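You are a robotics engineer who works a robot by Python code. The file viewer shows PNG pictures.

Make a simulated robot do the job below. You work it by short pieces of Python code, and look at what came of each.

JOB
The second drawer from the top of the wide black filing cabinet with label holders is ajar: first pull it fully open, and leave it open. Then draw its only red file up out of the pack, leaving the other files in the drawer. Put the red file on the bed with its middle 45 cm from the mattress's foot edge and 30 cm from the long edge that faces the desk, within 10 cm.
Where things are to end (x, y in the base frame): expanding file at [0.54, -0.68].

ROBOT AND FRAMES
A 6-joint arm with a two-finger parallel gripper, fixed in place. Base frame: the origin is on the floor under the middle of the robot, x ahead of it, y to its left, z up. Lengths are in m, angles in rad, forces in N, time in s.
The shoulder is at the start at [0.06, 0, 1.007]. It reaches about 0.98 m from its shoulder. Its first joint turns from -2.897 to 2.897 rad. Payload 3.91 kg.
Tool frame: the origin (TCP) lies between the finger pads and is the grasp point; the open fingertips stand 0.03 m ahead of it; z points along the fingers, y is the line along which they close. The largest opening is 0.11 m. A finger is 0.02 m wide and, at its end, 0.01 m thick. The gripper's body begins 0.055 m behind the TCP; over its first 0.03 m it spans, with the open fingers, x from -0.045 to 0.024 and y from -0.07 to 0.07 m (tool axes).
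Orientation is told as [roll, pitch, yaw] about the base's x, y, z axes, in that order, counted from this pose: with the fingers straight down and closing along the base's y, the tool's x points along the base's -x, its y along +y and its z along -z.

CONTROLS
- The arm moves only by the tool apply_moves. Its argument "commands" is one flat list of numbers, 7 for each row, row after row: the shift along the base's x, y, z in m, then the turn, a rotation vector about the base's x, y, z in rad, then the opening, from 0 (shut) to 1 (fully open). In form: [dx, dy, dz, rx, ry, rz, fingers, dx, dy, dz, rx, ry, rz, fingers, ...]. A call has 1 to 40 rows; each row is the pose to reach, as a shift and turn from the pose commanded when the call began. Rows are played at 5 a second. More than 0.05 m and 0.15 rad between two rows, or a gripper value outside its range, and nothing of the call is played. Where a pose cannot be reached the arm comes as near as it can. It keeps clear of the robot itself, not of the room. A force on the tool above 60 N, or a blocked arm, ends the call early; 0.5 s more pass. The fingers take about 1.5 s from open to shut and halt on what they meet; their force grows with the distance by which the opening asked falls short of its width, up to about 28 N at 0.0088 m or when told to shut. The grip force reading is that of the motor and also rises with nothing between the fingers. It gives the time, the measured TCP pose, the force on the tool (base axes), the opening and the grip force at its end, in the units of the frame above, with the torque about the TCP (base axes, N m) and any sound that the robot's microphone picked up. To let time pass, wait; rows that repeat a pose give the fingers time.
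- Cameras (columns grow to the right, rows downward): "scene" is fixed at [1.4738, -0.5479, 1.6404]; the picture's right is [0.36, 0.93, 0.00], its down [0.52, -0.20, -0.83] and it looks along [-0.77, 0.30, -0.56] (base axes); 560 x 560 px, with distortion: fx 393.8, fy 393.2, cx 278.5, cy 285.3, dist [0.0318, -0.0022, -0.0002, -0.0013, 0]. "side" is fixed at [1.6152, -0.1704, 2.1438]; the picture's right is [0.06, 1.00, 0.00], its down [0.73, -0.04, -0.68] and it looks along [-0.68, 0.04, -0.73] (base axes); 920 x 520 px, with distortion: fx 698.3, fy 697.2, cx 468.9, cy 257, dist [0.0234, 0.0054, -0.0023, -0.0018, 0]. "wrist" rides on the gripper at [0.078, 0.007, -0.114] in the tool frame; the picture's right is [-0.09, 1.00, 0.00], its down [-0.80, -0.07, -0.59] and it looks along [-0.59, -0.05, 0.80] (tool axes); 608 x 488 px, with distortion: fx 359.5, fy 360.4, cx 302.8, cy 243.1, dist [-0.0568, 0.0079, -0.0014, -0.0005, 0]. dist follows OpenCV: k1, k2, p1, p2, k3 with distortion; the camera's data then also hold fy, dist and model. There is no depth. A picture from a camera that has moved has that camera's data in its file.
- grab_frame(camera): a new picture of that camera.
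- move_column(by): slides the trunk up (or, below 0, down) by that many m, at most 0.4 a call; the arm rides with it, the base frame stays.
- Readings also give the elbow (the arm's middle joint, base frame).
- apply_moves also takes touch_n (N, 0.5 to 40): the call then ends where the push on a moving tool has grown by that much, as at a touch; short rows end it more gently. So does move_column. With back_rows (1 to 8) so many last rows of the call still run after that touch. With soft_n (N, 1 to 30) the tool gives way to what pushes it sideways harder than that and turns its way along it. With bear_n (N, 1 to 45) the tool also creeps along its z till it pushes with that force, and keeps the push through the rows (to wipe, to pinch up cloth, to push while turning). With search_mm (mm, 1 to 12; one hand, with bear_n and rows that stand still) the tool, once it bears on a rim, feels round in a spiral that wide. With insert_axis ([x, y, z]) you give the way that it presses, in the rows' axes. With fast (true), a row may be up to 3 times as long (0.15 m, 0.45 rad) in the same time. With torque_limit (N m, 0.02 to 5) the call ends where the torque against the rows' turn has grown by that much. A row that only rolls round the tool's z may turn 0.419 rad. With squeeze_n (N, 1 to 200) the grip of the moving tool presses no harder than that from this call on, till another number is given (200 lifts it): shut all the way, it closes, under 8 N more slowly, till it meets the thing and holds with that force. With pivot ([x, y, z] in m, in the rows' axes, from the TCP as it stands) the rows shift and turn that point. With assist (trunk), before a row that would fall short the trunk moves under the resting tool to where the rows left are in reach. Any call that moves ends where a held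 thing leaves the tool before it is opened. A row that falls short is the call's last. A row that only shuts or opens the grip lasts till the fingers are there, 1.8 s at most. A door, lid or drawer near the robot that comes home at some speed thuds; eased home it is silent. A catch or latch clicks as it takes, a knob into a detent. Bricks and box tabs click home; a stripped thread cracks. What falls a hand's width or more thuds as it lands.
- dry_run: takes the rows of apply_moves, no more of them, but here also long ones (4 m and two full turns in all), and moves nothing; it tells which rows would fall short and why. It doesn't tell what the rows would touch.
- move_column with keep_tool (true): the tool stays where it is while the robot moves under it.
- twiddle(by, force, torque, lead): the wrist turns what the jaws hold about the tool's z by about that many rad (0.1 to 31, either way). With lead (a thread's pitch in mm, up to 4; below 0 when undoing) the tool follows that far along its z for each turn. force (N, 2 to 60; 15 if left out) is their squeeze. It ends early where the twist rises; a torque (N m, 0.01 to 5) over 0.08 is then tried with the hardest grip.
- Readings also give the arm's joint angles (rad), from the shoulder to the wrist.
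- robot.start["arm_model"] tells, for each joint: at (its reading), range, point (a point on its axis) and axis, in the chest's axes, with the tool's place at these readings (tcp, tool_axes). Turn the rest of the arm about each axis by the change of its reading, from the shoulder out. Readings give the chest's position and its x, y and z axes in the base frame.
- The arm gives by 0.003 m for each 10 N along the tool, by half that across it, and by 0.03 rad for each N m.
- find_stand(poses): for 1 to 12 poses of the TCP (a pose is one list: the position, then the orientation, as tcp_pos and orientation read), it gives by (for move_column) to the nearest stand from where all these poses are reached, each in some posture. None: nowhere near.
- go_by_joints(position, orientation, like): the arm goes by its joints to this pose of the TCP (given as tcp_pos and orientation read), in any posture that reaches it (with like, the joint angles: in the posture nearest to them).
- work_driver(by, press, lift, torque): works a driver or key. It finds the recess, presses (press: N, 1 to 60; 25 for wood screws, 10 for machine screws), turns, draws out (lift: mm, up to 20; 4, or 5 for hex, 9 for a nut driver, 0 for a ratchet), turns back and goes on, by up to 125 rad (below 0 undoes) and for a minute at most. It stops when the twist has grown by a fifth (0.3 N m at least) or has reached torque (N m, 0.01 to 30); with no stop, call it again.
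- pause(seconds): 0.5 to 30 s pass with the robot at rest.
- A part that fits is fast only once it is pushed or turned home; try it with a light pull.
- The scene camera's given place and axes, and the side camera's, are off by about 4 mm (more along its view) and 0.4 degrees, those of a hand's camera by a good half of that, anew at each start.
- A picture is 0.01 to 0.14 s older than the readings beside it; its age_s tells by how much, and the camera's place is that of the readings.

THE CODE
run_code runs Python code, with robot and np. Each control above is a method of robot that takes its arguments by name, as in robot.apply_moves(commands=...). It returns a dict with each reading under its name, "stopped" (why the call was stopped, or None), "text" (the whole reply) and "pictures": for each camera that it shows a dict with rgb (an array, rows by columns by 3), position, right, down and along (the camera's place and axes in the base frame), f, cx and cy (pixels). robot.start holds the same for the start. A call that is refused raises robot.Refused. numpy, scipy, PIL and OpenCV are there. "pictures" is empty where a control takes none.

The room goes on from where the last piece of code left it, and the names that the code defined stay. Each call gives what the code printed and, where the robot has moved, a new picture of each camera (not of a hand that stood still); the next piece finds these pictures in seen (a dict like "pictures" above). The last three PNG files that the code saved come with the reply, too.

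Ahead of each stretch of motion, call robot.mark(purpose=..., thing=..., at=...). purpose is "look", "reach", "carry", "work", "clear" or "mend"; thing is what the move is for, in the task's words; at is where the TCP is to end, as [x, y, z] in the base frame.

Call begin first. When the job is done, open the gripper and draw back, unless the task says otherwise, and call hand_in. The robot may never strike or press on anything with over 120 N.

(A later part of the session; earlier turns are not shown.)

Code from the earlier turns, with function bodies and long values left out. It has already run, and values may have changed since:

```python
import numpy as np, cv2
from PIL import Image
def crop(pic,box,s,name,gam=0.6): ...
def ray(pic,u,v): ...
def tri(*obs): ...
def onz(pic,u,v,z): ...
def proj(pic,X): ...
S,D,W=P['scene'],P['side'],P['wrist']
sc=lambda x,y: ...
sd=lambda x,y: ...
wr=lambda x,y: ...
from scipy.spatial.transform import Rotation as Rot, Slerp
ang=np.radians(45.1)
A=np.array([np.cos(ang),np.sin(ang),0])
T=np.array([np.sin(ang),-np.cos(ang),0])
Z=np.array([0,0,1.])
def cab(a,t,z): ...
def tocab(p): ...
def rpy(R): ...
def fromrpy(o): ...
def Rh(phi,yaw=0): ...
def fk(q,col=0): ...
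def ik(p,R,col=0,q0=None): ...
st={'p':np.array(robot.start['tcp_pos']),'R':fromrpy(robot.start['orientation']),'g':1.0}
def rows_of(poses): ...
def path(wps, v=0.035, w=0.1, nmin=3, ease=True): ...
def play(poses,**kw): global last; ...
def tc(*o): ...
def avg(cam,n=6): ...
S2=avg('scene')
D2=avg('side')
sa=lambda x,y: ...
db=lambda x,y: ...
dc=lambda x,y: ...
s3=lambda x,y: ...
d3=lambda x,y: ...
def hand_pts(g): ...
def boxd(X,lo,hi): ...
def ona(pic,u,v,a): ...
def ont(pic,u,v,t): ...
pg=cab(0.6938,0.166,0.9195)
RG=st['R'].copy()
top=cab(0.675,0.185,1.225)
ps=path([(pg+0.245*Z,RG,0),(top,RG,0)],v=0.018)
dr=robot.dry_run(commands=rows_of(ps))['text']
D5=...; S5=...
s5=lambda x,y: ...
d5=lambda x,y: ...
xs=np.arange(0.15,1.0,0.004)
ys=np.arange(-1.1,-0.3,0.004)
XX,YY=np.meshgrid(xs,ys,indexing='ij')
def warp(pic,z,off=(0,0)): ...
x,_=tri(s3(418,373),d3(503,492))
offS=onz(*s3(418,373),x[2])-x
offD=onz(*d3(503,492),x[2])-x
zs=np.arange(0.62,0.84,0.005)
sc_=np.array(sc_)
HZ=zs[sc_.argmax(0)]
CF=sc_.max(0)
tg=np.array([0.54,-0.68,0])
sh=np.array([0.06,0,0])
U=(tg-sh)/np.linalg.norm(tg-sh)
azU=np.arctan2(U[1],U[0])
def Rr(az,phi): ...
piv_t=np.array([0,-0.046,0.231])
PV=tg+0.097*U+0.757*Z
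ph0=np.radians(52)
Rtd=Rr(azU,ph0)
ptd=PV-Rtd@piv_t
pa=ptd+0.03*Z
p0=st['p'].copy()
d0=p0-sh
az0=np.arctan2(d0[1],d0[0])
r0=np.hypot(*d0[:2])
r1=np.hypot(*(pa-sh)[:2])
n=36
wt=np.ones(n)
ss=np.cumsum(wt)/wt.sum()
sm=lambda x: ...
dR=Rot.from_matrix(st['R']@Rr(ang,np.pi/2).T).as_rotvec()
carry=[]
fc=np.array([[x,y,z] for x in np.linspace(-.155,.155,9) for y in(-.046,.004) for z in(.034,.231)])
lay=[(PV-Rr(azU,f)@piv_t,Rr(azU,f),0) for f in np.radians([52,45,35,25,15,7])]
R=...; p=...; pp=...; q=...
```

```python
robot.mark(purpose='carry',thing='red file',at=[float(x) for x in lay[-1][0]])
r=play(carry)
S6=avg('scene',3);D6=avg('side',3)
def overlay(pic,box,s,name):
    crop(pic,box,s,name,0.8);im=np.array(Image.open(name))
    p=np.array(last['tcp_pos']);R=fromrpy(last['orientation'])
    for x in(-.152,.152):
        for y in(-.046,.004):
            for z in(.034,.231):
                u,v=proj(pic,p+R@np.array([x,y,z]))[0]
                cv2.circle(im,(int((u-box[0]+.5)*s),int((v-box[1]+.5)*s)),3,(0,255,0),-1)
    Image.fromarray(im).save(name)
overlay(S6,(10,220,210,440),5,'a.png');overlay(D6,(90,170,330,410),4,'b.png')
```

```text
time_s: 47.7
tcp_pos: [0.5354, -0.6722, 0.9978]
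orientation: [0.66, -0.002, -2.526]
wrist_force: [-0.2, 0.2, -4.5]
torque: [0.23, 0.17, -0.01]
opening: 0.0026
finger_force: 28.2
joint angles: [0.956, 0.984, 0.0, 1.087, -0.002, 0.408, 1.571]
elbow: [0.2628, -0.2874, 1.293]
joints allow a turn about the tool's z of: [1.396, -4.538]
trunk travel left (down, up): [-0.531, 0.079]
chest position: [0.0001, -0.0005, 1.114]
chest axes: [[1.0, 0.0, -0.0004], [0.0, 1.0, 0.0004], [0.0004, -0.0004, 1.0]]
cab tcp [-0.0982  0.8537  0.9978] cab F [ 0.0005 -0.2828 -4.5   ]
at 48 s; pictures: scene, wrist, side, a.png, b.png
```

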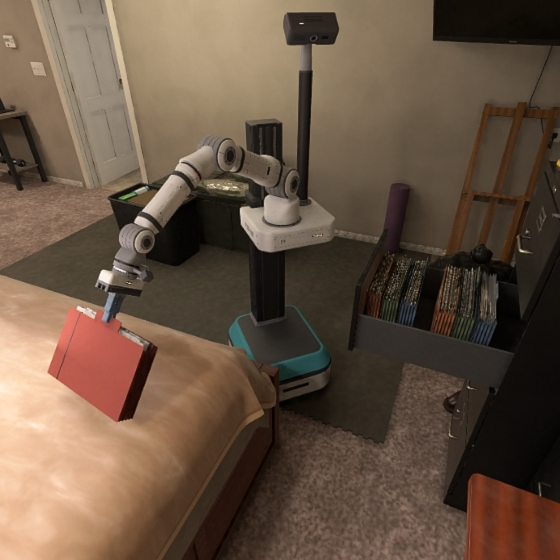

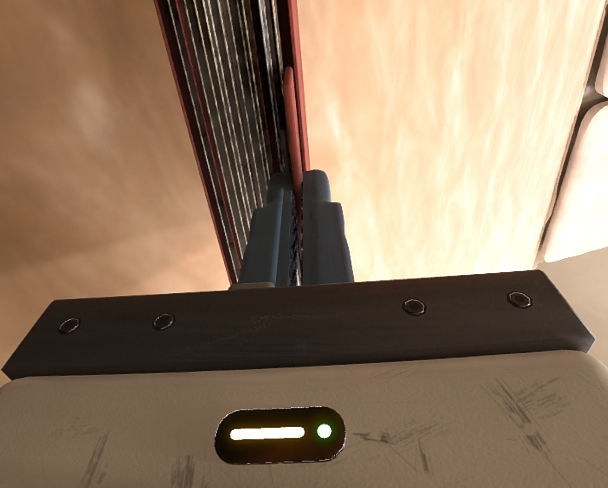

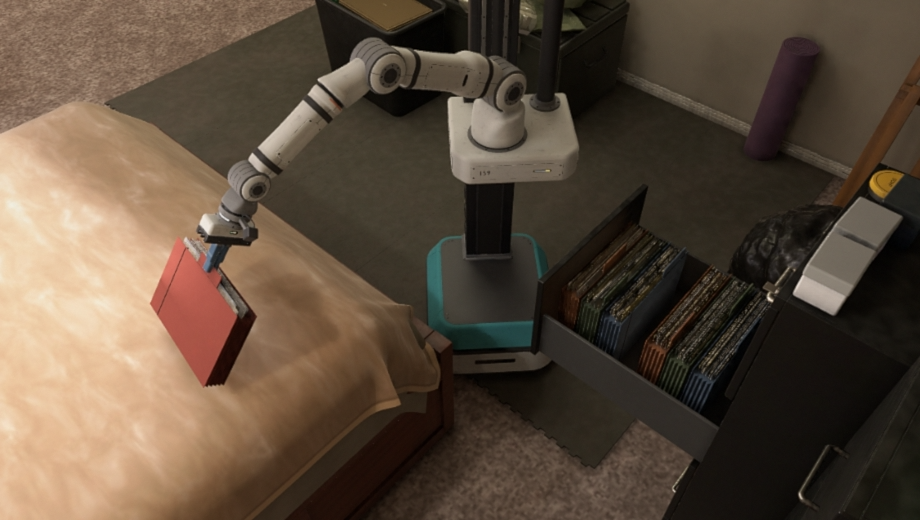

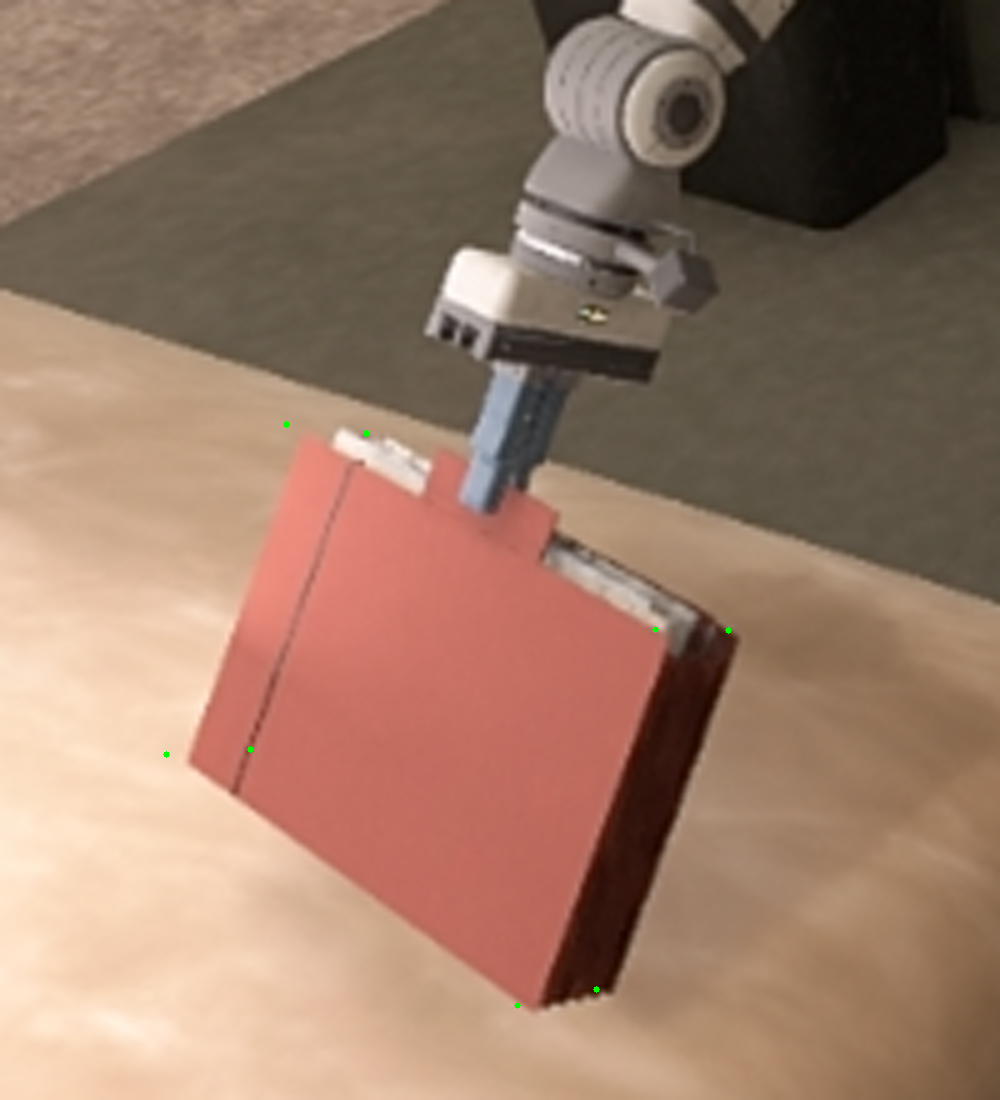

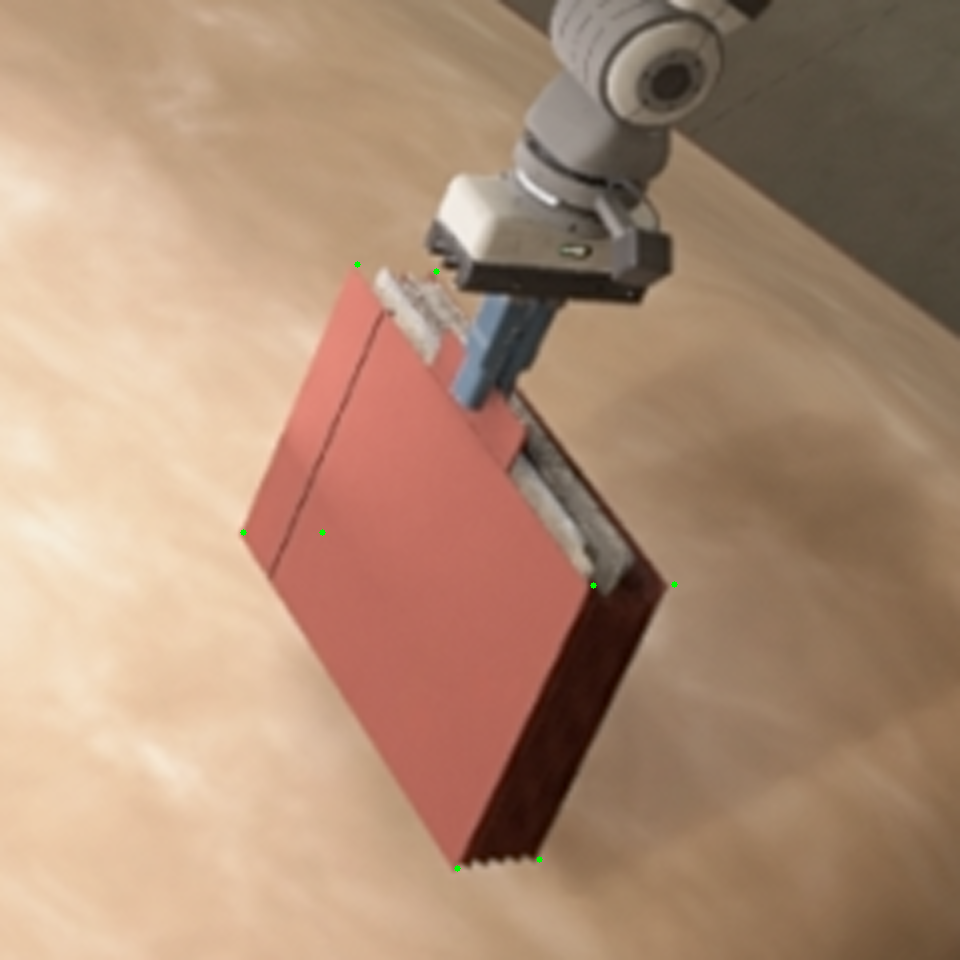

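```python
r=play(path([(st['p']-0.038*Z,st['R'],0)],v=0.004,ease=False),touch_n=1.8)
p=np.array(r['tcp_pos']);R=fromrpy(r['orientation']);print('pivot',p+R@piv_t, 'torque tool',R.T@np.array(r['torque']))
```

```text
time_s: 50.1
tcp_pos: [0.535, -0.6737, 0.9593]
orientation: [0.663, -0.002, -2.525]
wrist_force: [-0.5, -0.5, -3.3]
torque: [0.22, 0.13, 0.02]
opening: 0.0026
finger_force: 27.9
joint angles: [0.956, 1.037, 0.0, 1.094, 0.0, 0.349, 1.569]
elbow: [0.2689, -0.2962, 1.2798]
joints allow a turn about the tool's z of: [1.396, -4.538]
trunk travel left (down, up): [-0.531, 0.079]
chest position: [0.0001, -0.0006, 1.114]
chest axes: [[1.0, 0.0, -0.0004], [0.0, 1.0, 0.0004], [0.0004, -0.0004, 1.0]]
cab tcp [-0.0996  0.8545  0.9593] cab F [-0.7071 -0.0012 -3.3   ]
pivot [ 0.5959 -0.7604  0.7489] torque tool [ 0.2546  0.0293 -0.0031]
at 50 s; pictures: scene, wrist, side
```

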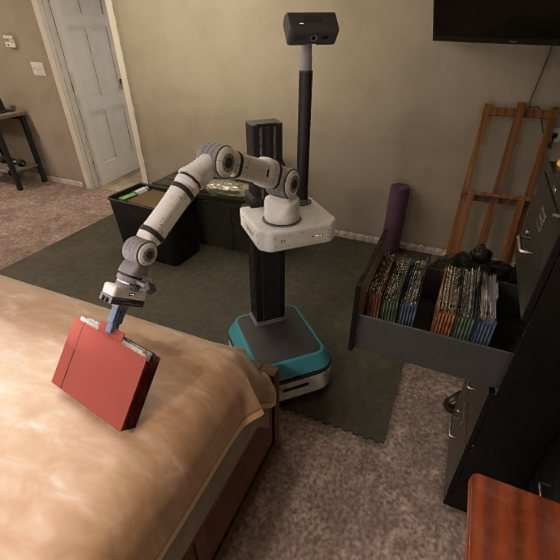

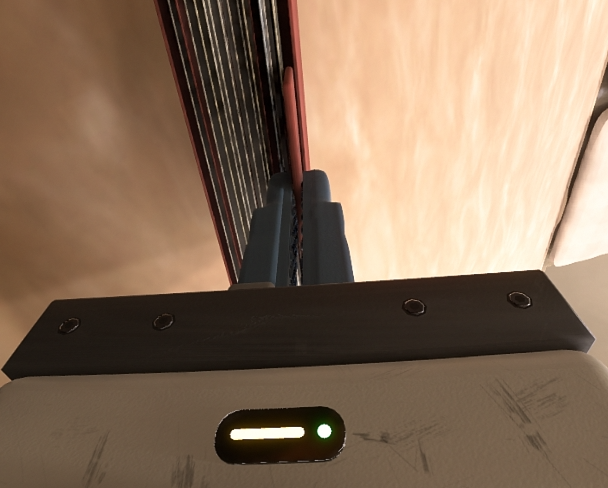

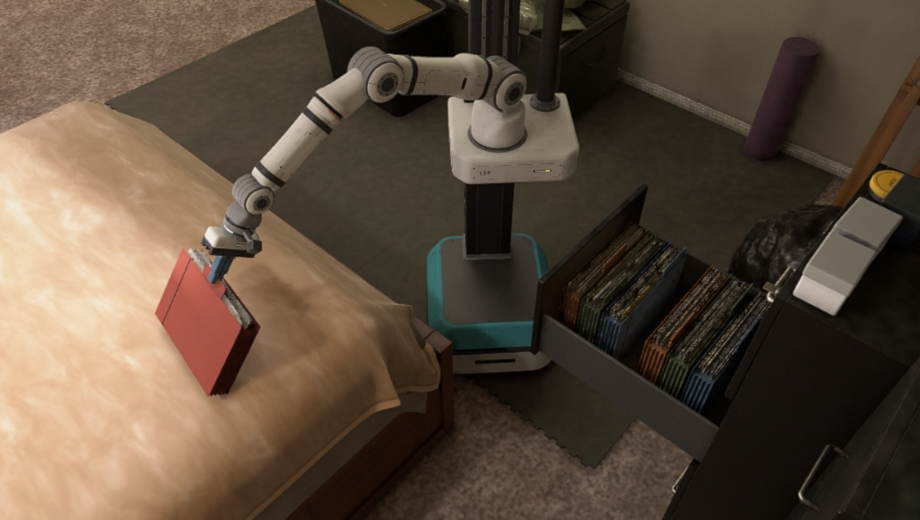

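```python
r=robot.pause(seconds=0.6);print(r['text'])
S6=avg('scene',3);D6=avg('side',3)
overlay(S6,(40,340,170,450),8,'a.png');overlay(D6,(140,290,280,410),8,'b.png')
```

```text
time_s: 50.7
tcp_pos: [0.535, -0.6736, 0.9595]
orientation: [0.663, -0.002, -2.525]
wrist_force: [0.9, -0.6, -3.5]
mean force: [-0.53, -0.18, -4.09]
torque: [0.18, 0.13, -0.01]
opening: 0.0026
finger_force: 28.2
joint angles: [0.956, 1.037, 0.0, 1.094, 0.0, 0.349, 1.571]
elbow: [0.2689, -0.2962, 1.2798]
trunk travel left (down, up): [-0.531, 0.079]
chest position: [0.0001, -0.0006, 1.114]
chest axes: [[1.0, 0.0, -0.0004], [0.0, 1.0, 0.0004], [0.0004, -0.0004, 1.0]]
at 51 s; pictures: scene, wrist, side, a.png, b.png
```

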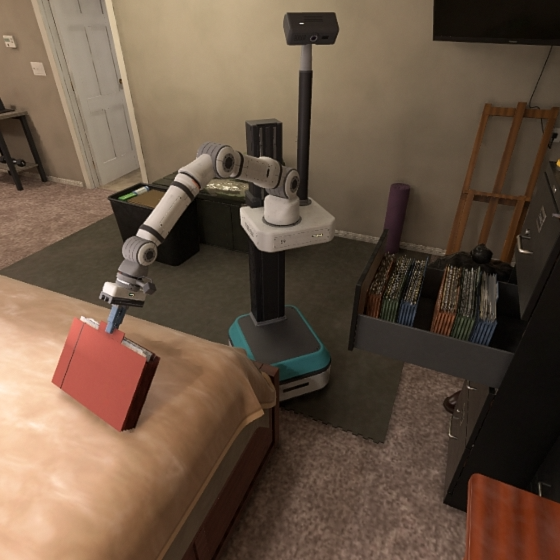

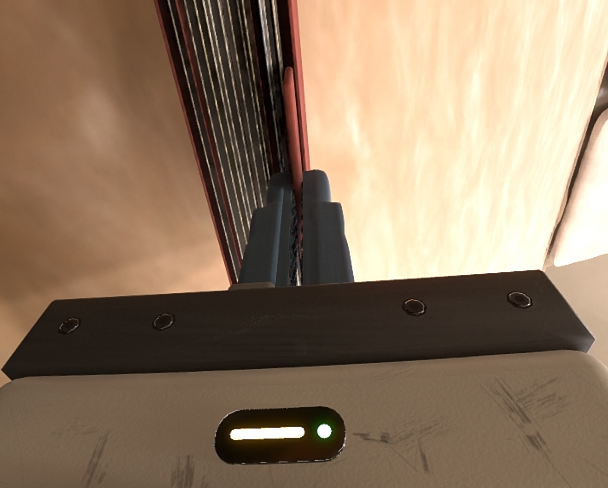

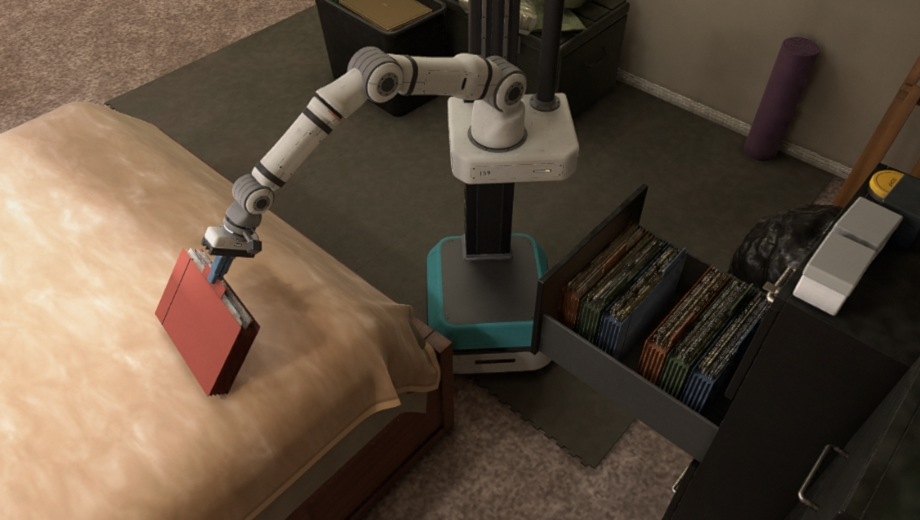

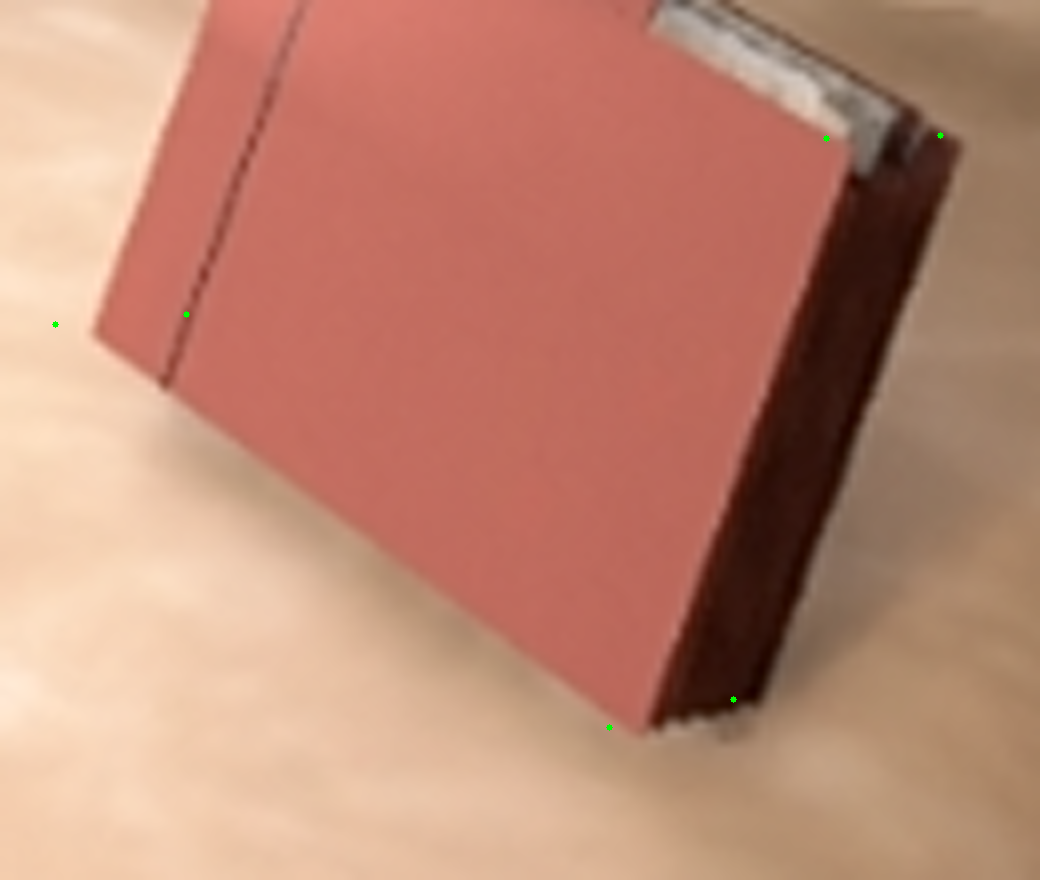

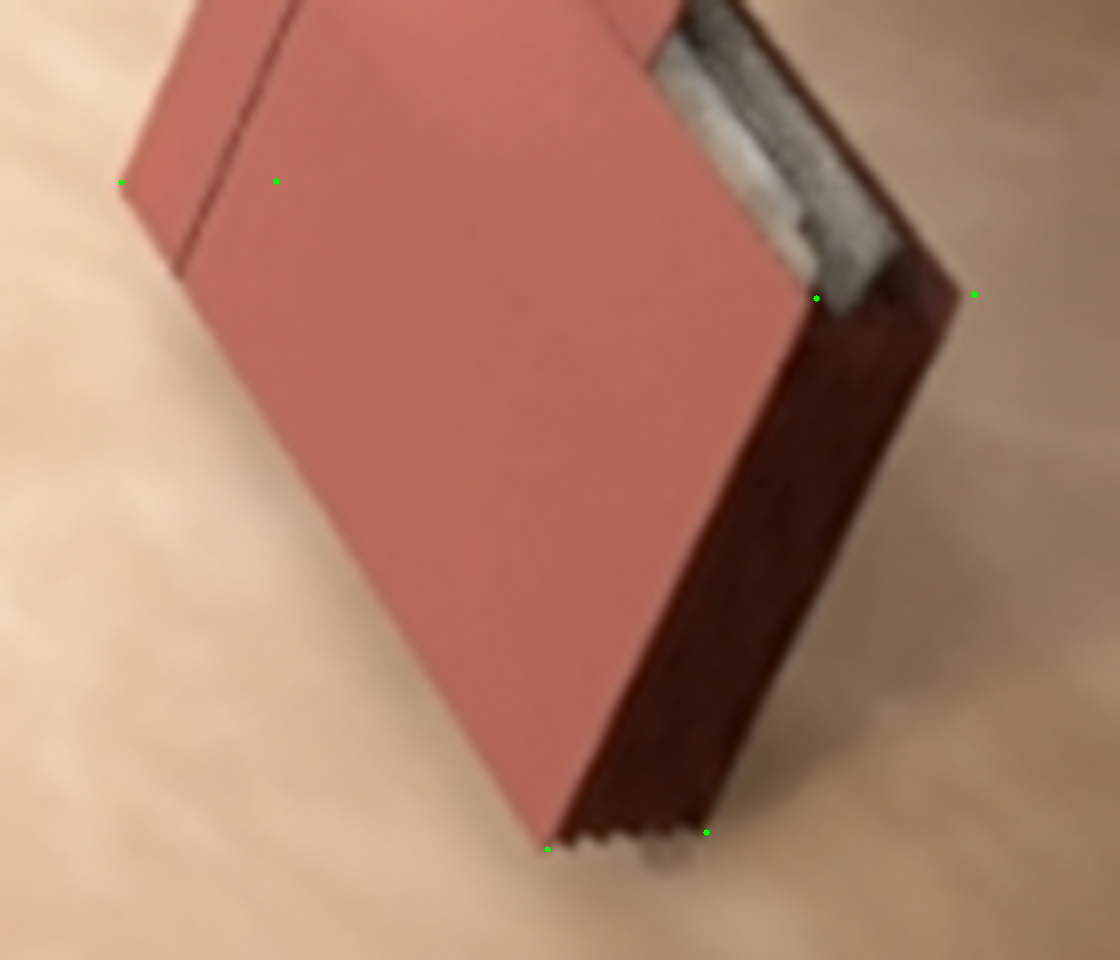

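```python
Rc=st['R'].copy();pc=st['p'].copy()
r=play(path([(st['p']-0.018*Z,st['R'],0)],v=0.003,ease=False),touch_n=1.8)
p=np.array(r['tcp_pos']);R=fromrpy(r['orientation']);print('pivot',p+R@piv_t, 'torque tool',R.T@np.array(r['torque']))
```

```text
time_s: 51.8
tcp_pos: [0.5339, -0.6733, 0.9585]
orientation: [0.668, -0.003, -2.526]
wrist_force: [-0.6, -0.2, -3.0]
torque: [0.08, 0.06, 0.01]
opening: 0.0026
finger_force: 28.3
joint angles: [0.956, 1.037, 0.0, 1.1, 0.0, 0.34, 1.569]
elbow: [0.2698, -0.2959, 1.2745]
joints allow a turn about the tool's z of: [1.396, -4.538]
trunk travel left (down, up): [-0.531, 0.079]
chest position: [0.0001, -0.0005, 1.114]
chest axes: [[1.0, 0.0, -0.0003], [0.0, 1.0, 0.0004], [0.0003, -0.0004, 1.0]]
stopped in row 3: the force on the tool changed by as much as was asked; the commanded pose now lies on the row's line, as far along as the tool got
cab tcp [-0.1001  0.8534  0.9585] cab F [-0.5652 -0.2838 -3.    ]
pivot [ 0.5952 -0.761   0.7487] torque tool [ 0.0999  0.0042 -0.0098]
at 52 s; pictures: scene, wrist, side
```

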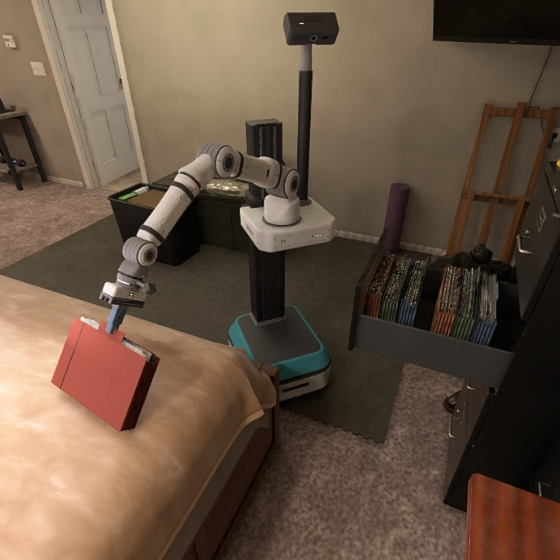

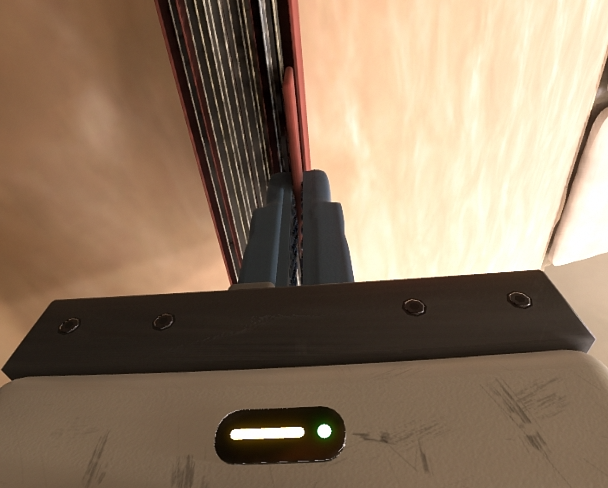

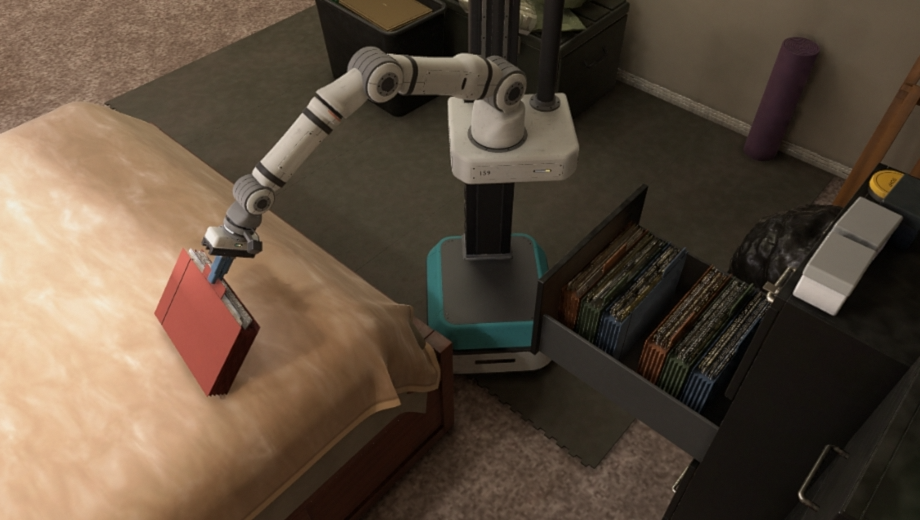

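```python
st['R']=Rc;st['p']=np.array([pc[0],pc[1],0.9585])
PV=st['p']+Rc@piv_t;print(PV)
n=18;wt=np.ones(n);wt[:2]=[.35,.7];wt[-3:]=[.8,.55,.25];ss=np.cumsum(wt)/wt.sum()
ph1=np.radians(7)
lay=[(PV-Rr(azU,f)@piv_t,Rr(azU,f),0) for f in ph0+(ph1-ph0)*ss]
dr=robot.dry_run(commands=rows_of(lay))['text'];print(dr)
if dr=='every row is in reach':
    robot.mark(purpose='carry',thing='red file',at=[float(x) for x in lay[-1][0]])
    r=play(lay)
    p=np.array(r['tcp_pos']);R=fromrpy(r['orientation']);print('pivot',p+R@piv_t, 'torque tool',R.T@np.array(r['torque']))
    S6=avg('scene',2);D6=avg('side',2)
    overlay(S6,(30,260,270,450),5,'a.png');overlay(D6,(130,200,400,410),4,'b.png')
```

```text
[ 0.5959 -0.7592  0.7481]
every row is in reach
time_s: 55.6
tcp_pos: [0.4674, -0.5777, 0.822]
orientation: [1.446, -0.002, -2.527]
wrist_force: [0.6, 0.8, -3.8]
torque: [0.49, 0.29, 0.01]
opening: 0.0027
finger_force: 28.1
joint angles: [0.956, 1.257, 0.0, 1.689, 0.0, -1.251, 1.569]
elbow: [0.2867, -0.3204, 1.1937]
joints allow a turn about the tool's z of: [1.396, -4.538]
trunk travel left (down, up): [-0.531, 0.079]
chest position: [0.0003, -0.0007, 1.1145]
chest axes: [[1.0, 0.0, -0.0004], [0.0, 1.0, 0.0005], [0.0004, -0.0005, 1.0]]
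cab tcp [-0.0793  0.7389  0.822 ] cab F [ 0.9902 -0.1397 -3.8   ]
pivot [ 0.5961 -0.7604  0.7476] torque tool [0.5675 0.0167 0.0439]
at 56 s; pictures: scene, wrist, side, a.png, b.png
```

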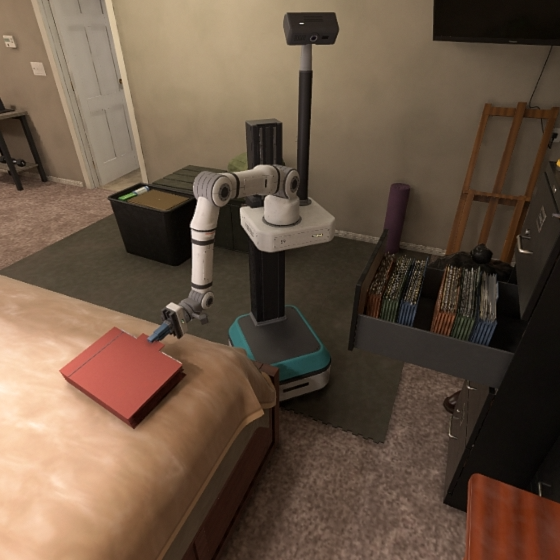

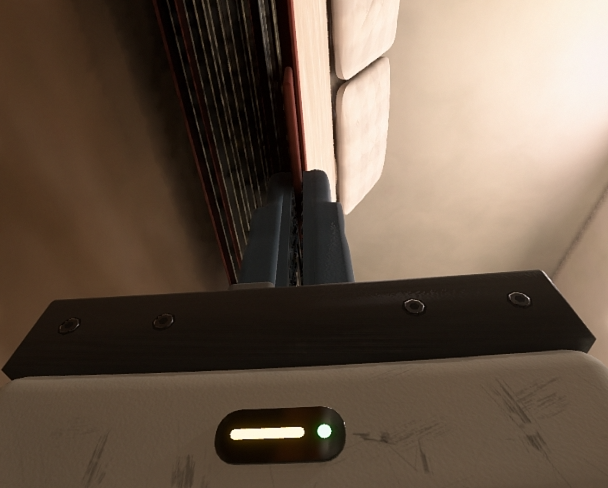

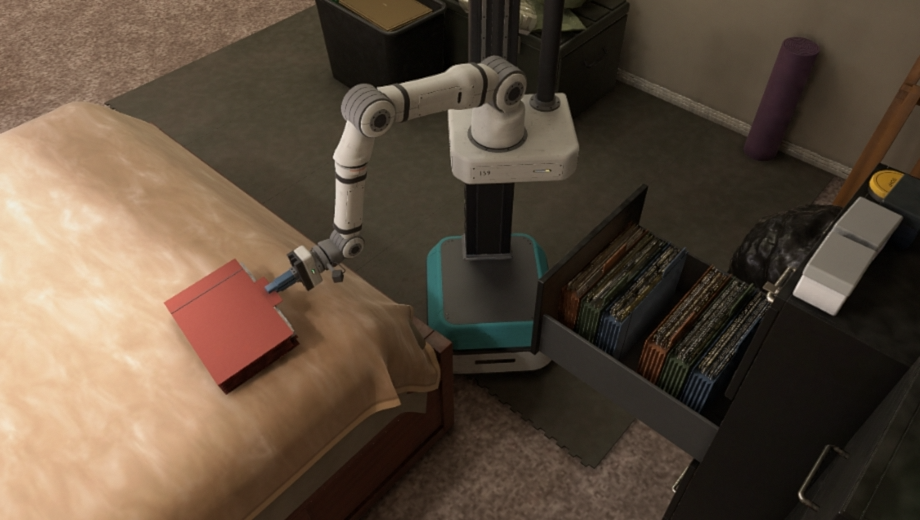

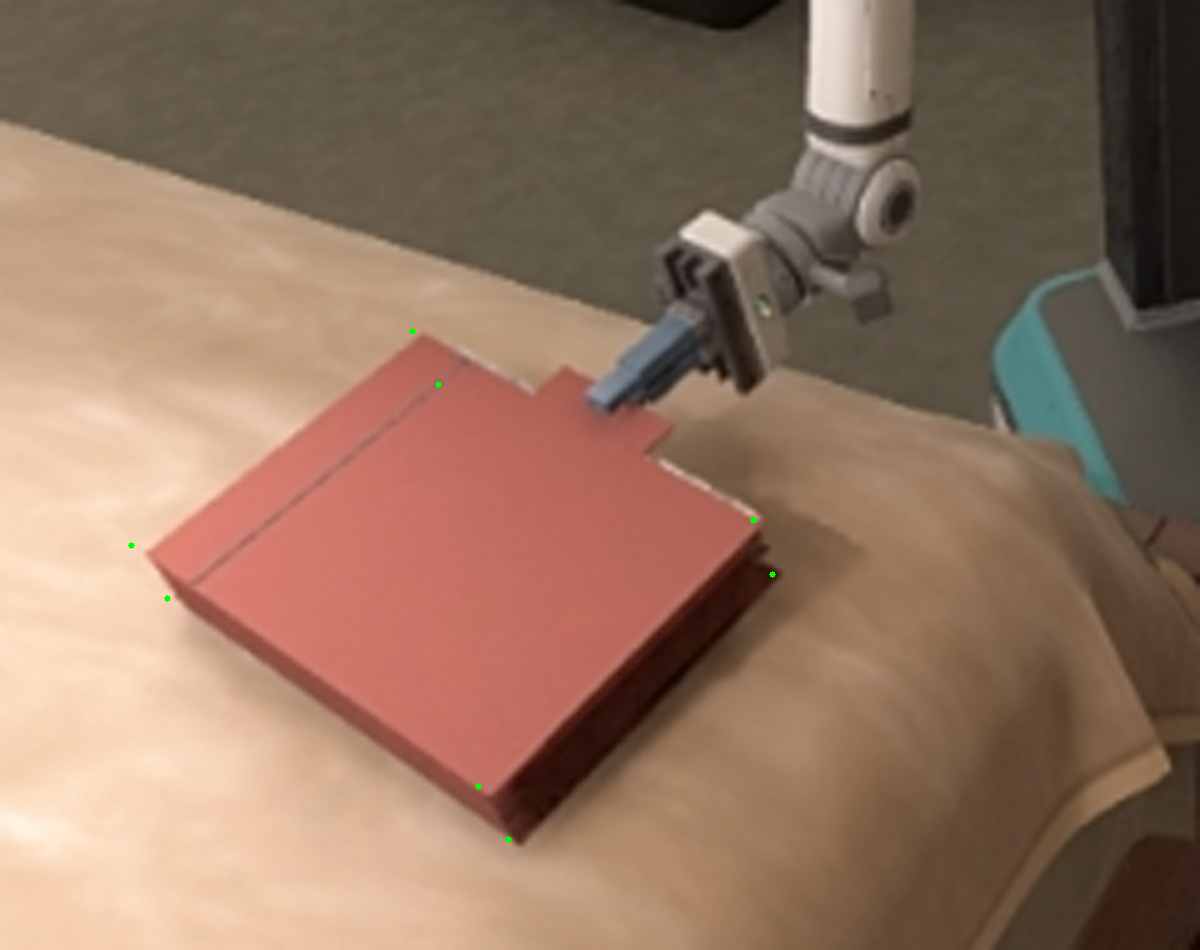

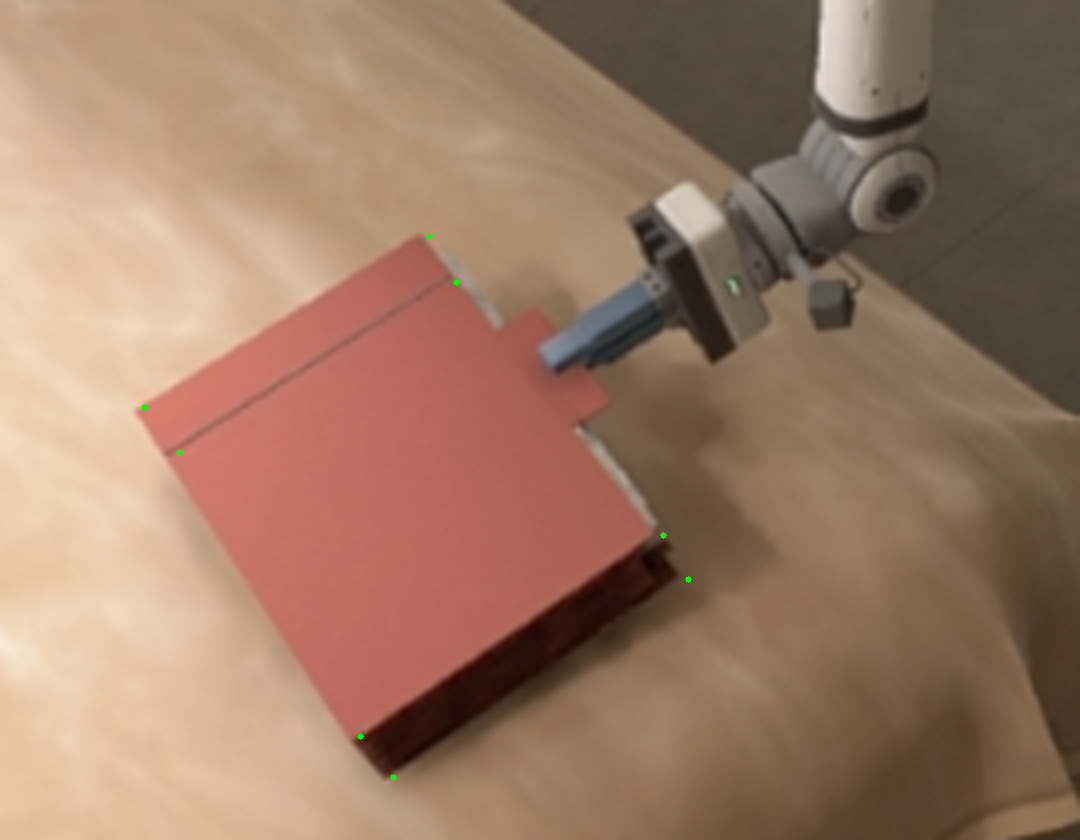

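```python
p0=st['p'].copy();R_=st['R'].copy();zt=R_[:,2]
away=p0-0.10*zt+0.10*Z
robot.mark(purpose='clear',thing='red file',at=[float(x) for x in away])
rel=[(p0-0.005*s*zt-0.003*min(1,3*s)*Z,R_,g) for s,g in zip(np.linspace(1/7,1,7),[0.12,0.22,0.32,0.42,0.52,0.62,0.72])]
sv=dict(st);st['p'],st['R'],st['g']=rel[-1]
out=path([(p0-0.045*zt,R_,0.76),(away,R_,1.0)],v=0.02)
st.update(sv)
r=play(rel+out)
S7=avg('scene',3);D7=avg('side',3)
crop(S7,(30,260,270,450),5,'a.png',0.8);crop(D7,(130,200,400,410),4,'b.png',0.8);crop(D7,(520,175,790,470),4,'c.png',0.55)
```

```text
time_s: 60.5
tcp_pos: [0.4094, -0.4941, 0.9343]
orientation: [1.449, -0.002, -2.525]
wrist_force: [-1.2, 0.1, -0.8]
torque: [-0.01, 0.03, 0.01]
opening: 0.1087
finger_force: 0.0
joint angles: [0.956, 0.922, 0.0, 2.157, 0.0, -1.386, 1.569]
elbow: [0.2592, -0.2777, 1.3196]
joints allow a turn about the tool's z of: [1.396, -4.538]
trunk travel left (down, up): [-0.531, 0.079]
chest position: [-0.0, -0.0003, 1.1145]
chest axes: [[1.0, 0.0, -0.0001], [0.0, 1.0, 0.0001], [0.0001, -0.0001, 1.0]]
cab tcp [-0.061   0.6388  0.9343] cab F [-0.7762 -0.9206 -0.8   ]
at 61 s; pictures: scene, wrist, side, a.png, b.png, c.png
```

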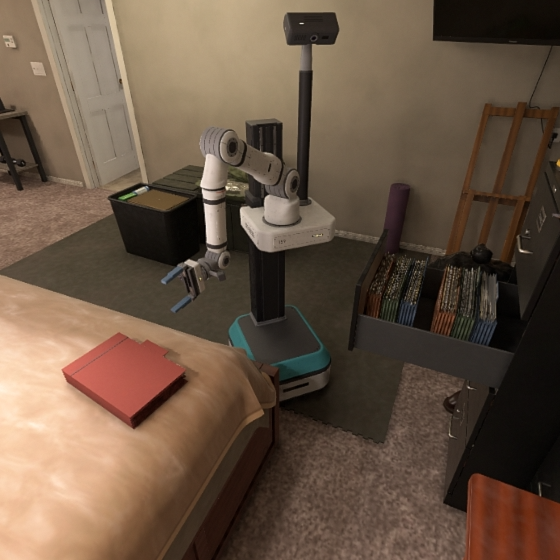

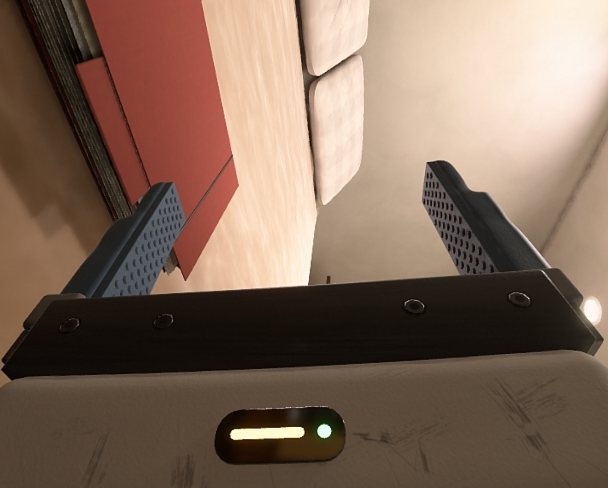

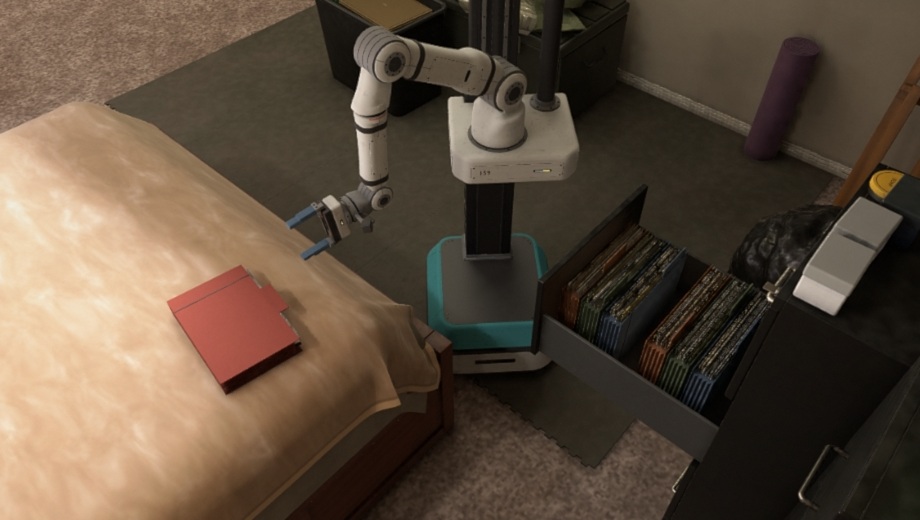

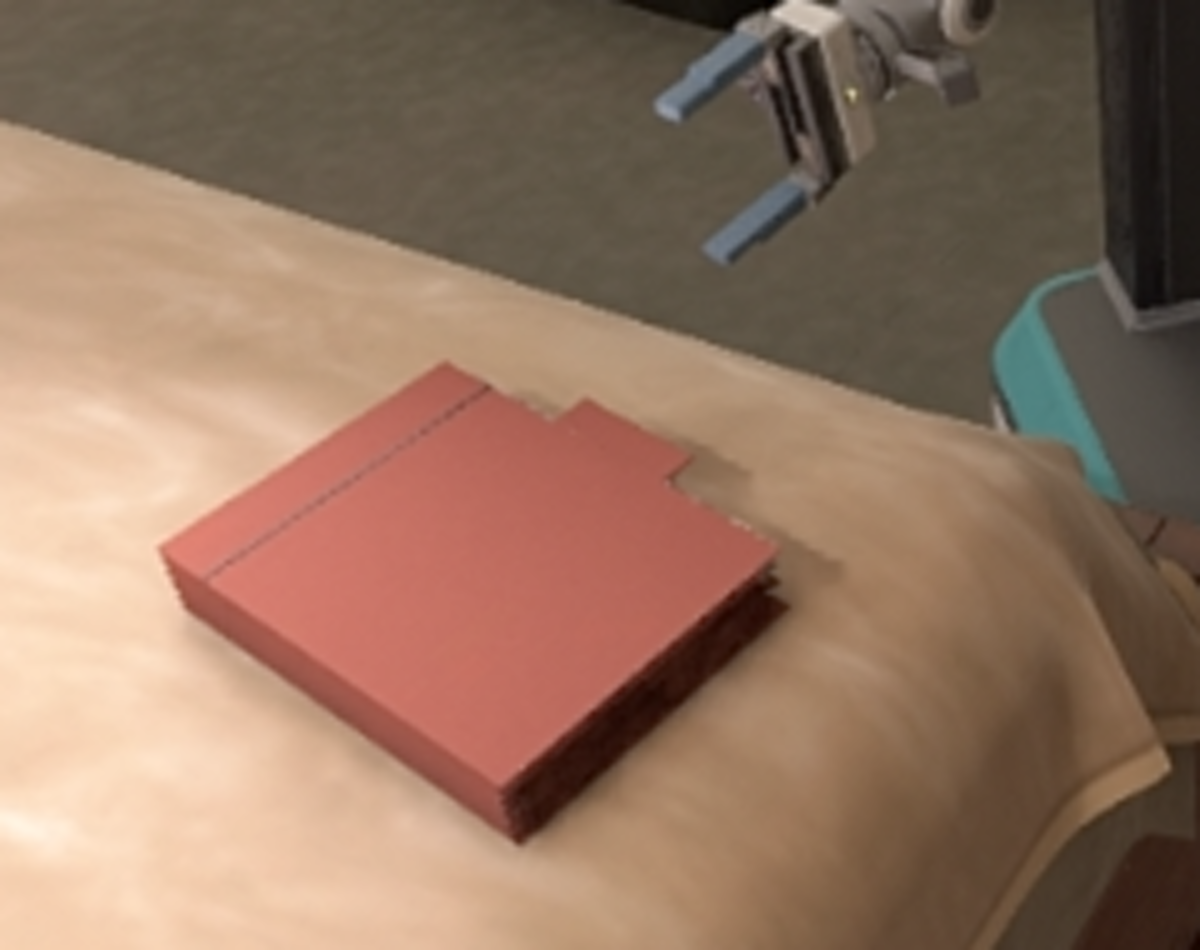

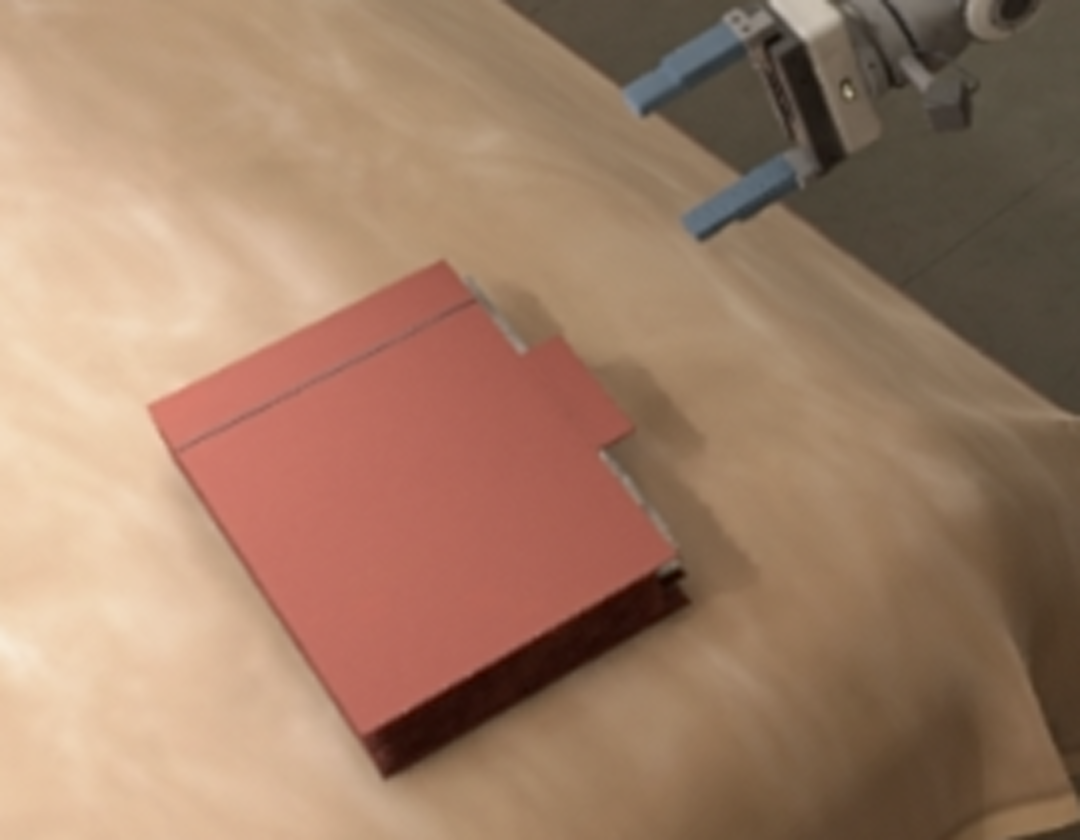

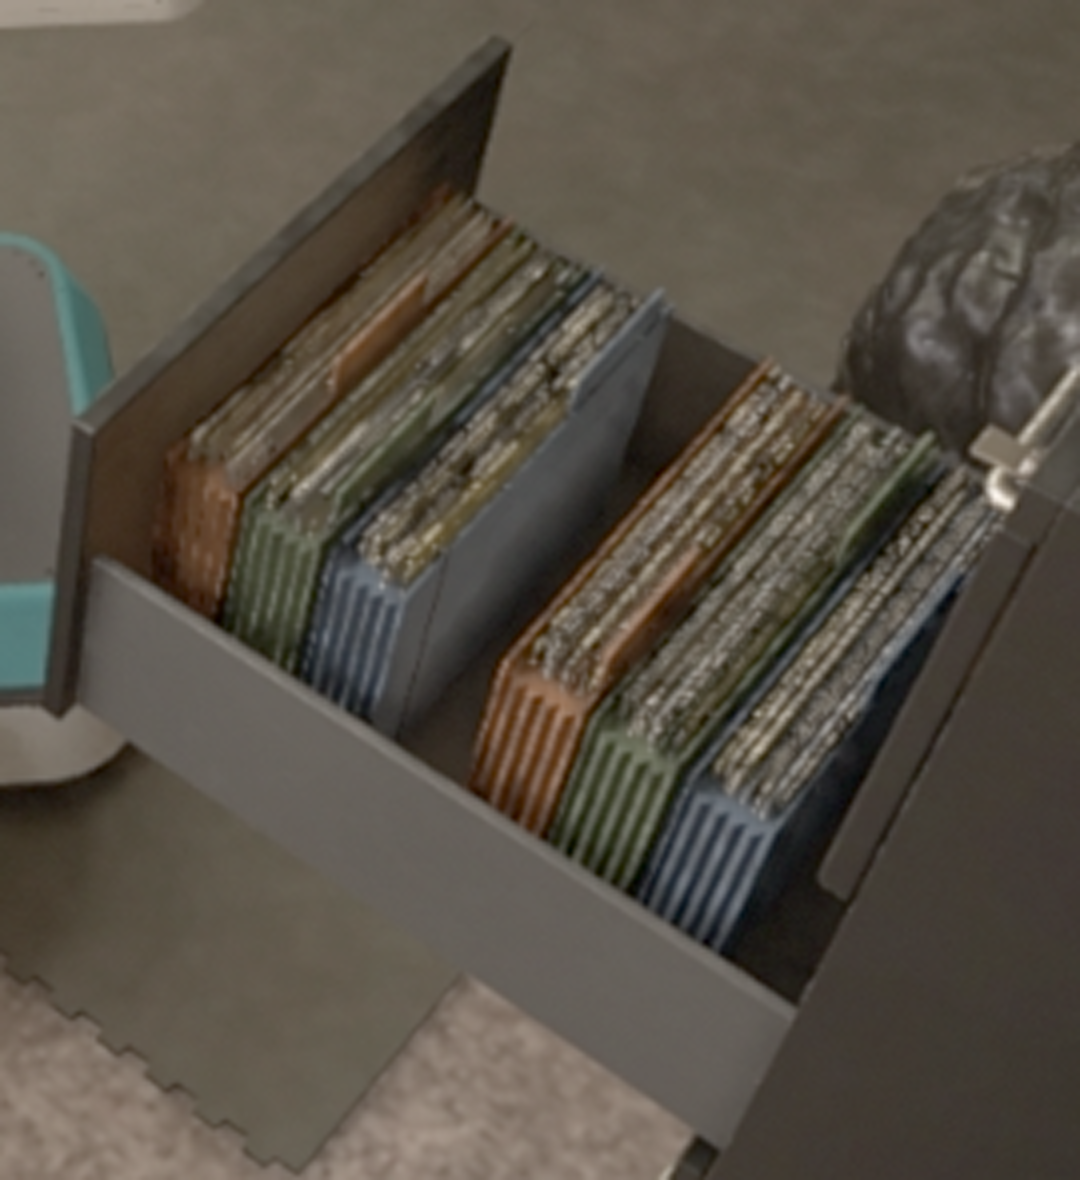

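```python
s7=lambda x,y:(S7,30+(x+.5)/5-.5,260+(y+.5)/5-.5)
d7=lambda x,y:(D7,130+(x+.5)/4-.5,200+(y+.5)/4-.5)
C=np.array([tri(s7(*a_),d7(*b_))[0] for a_,b_ in [((158,550),(147,406)),((446,361),(443,260)),((778,550),(676,555)),((501,788),(363,735))]])
print(C,C.mean(0))
```

```text
[[ 0.4845 -0.8426  0.8022]
 [ 0.3783 -0.6808  0.8091]
 [ 0.6189 -0.5102  0.8055]
 [ 0.7362 -0.6679  0.8101]] [ 0.5545 -0.6754  0.8067]
at 61 s; pictures: none, as the robot has not moved
```

Request:
hand_in()

```text
Handed in.
```

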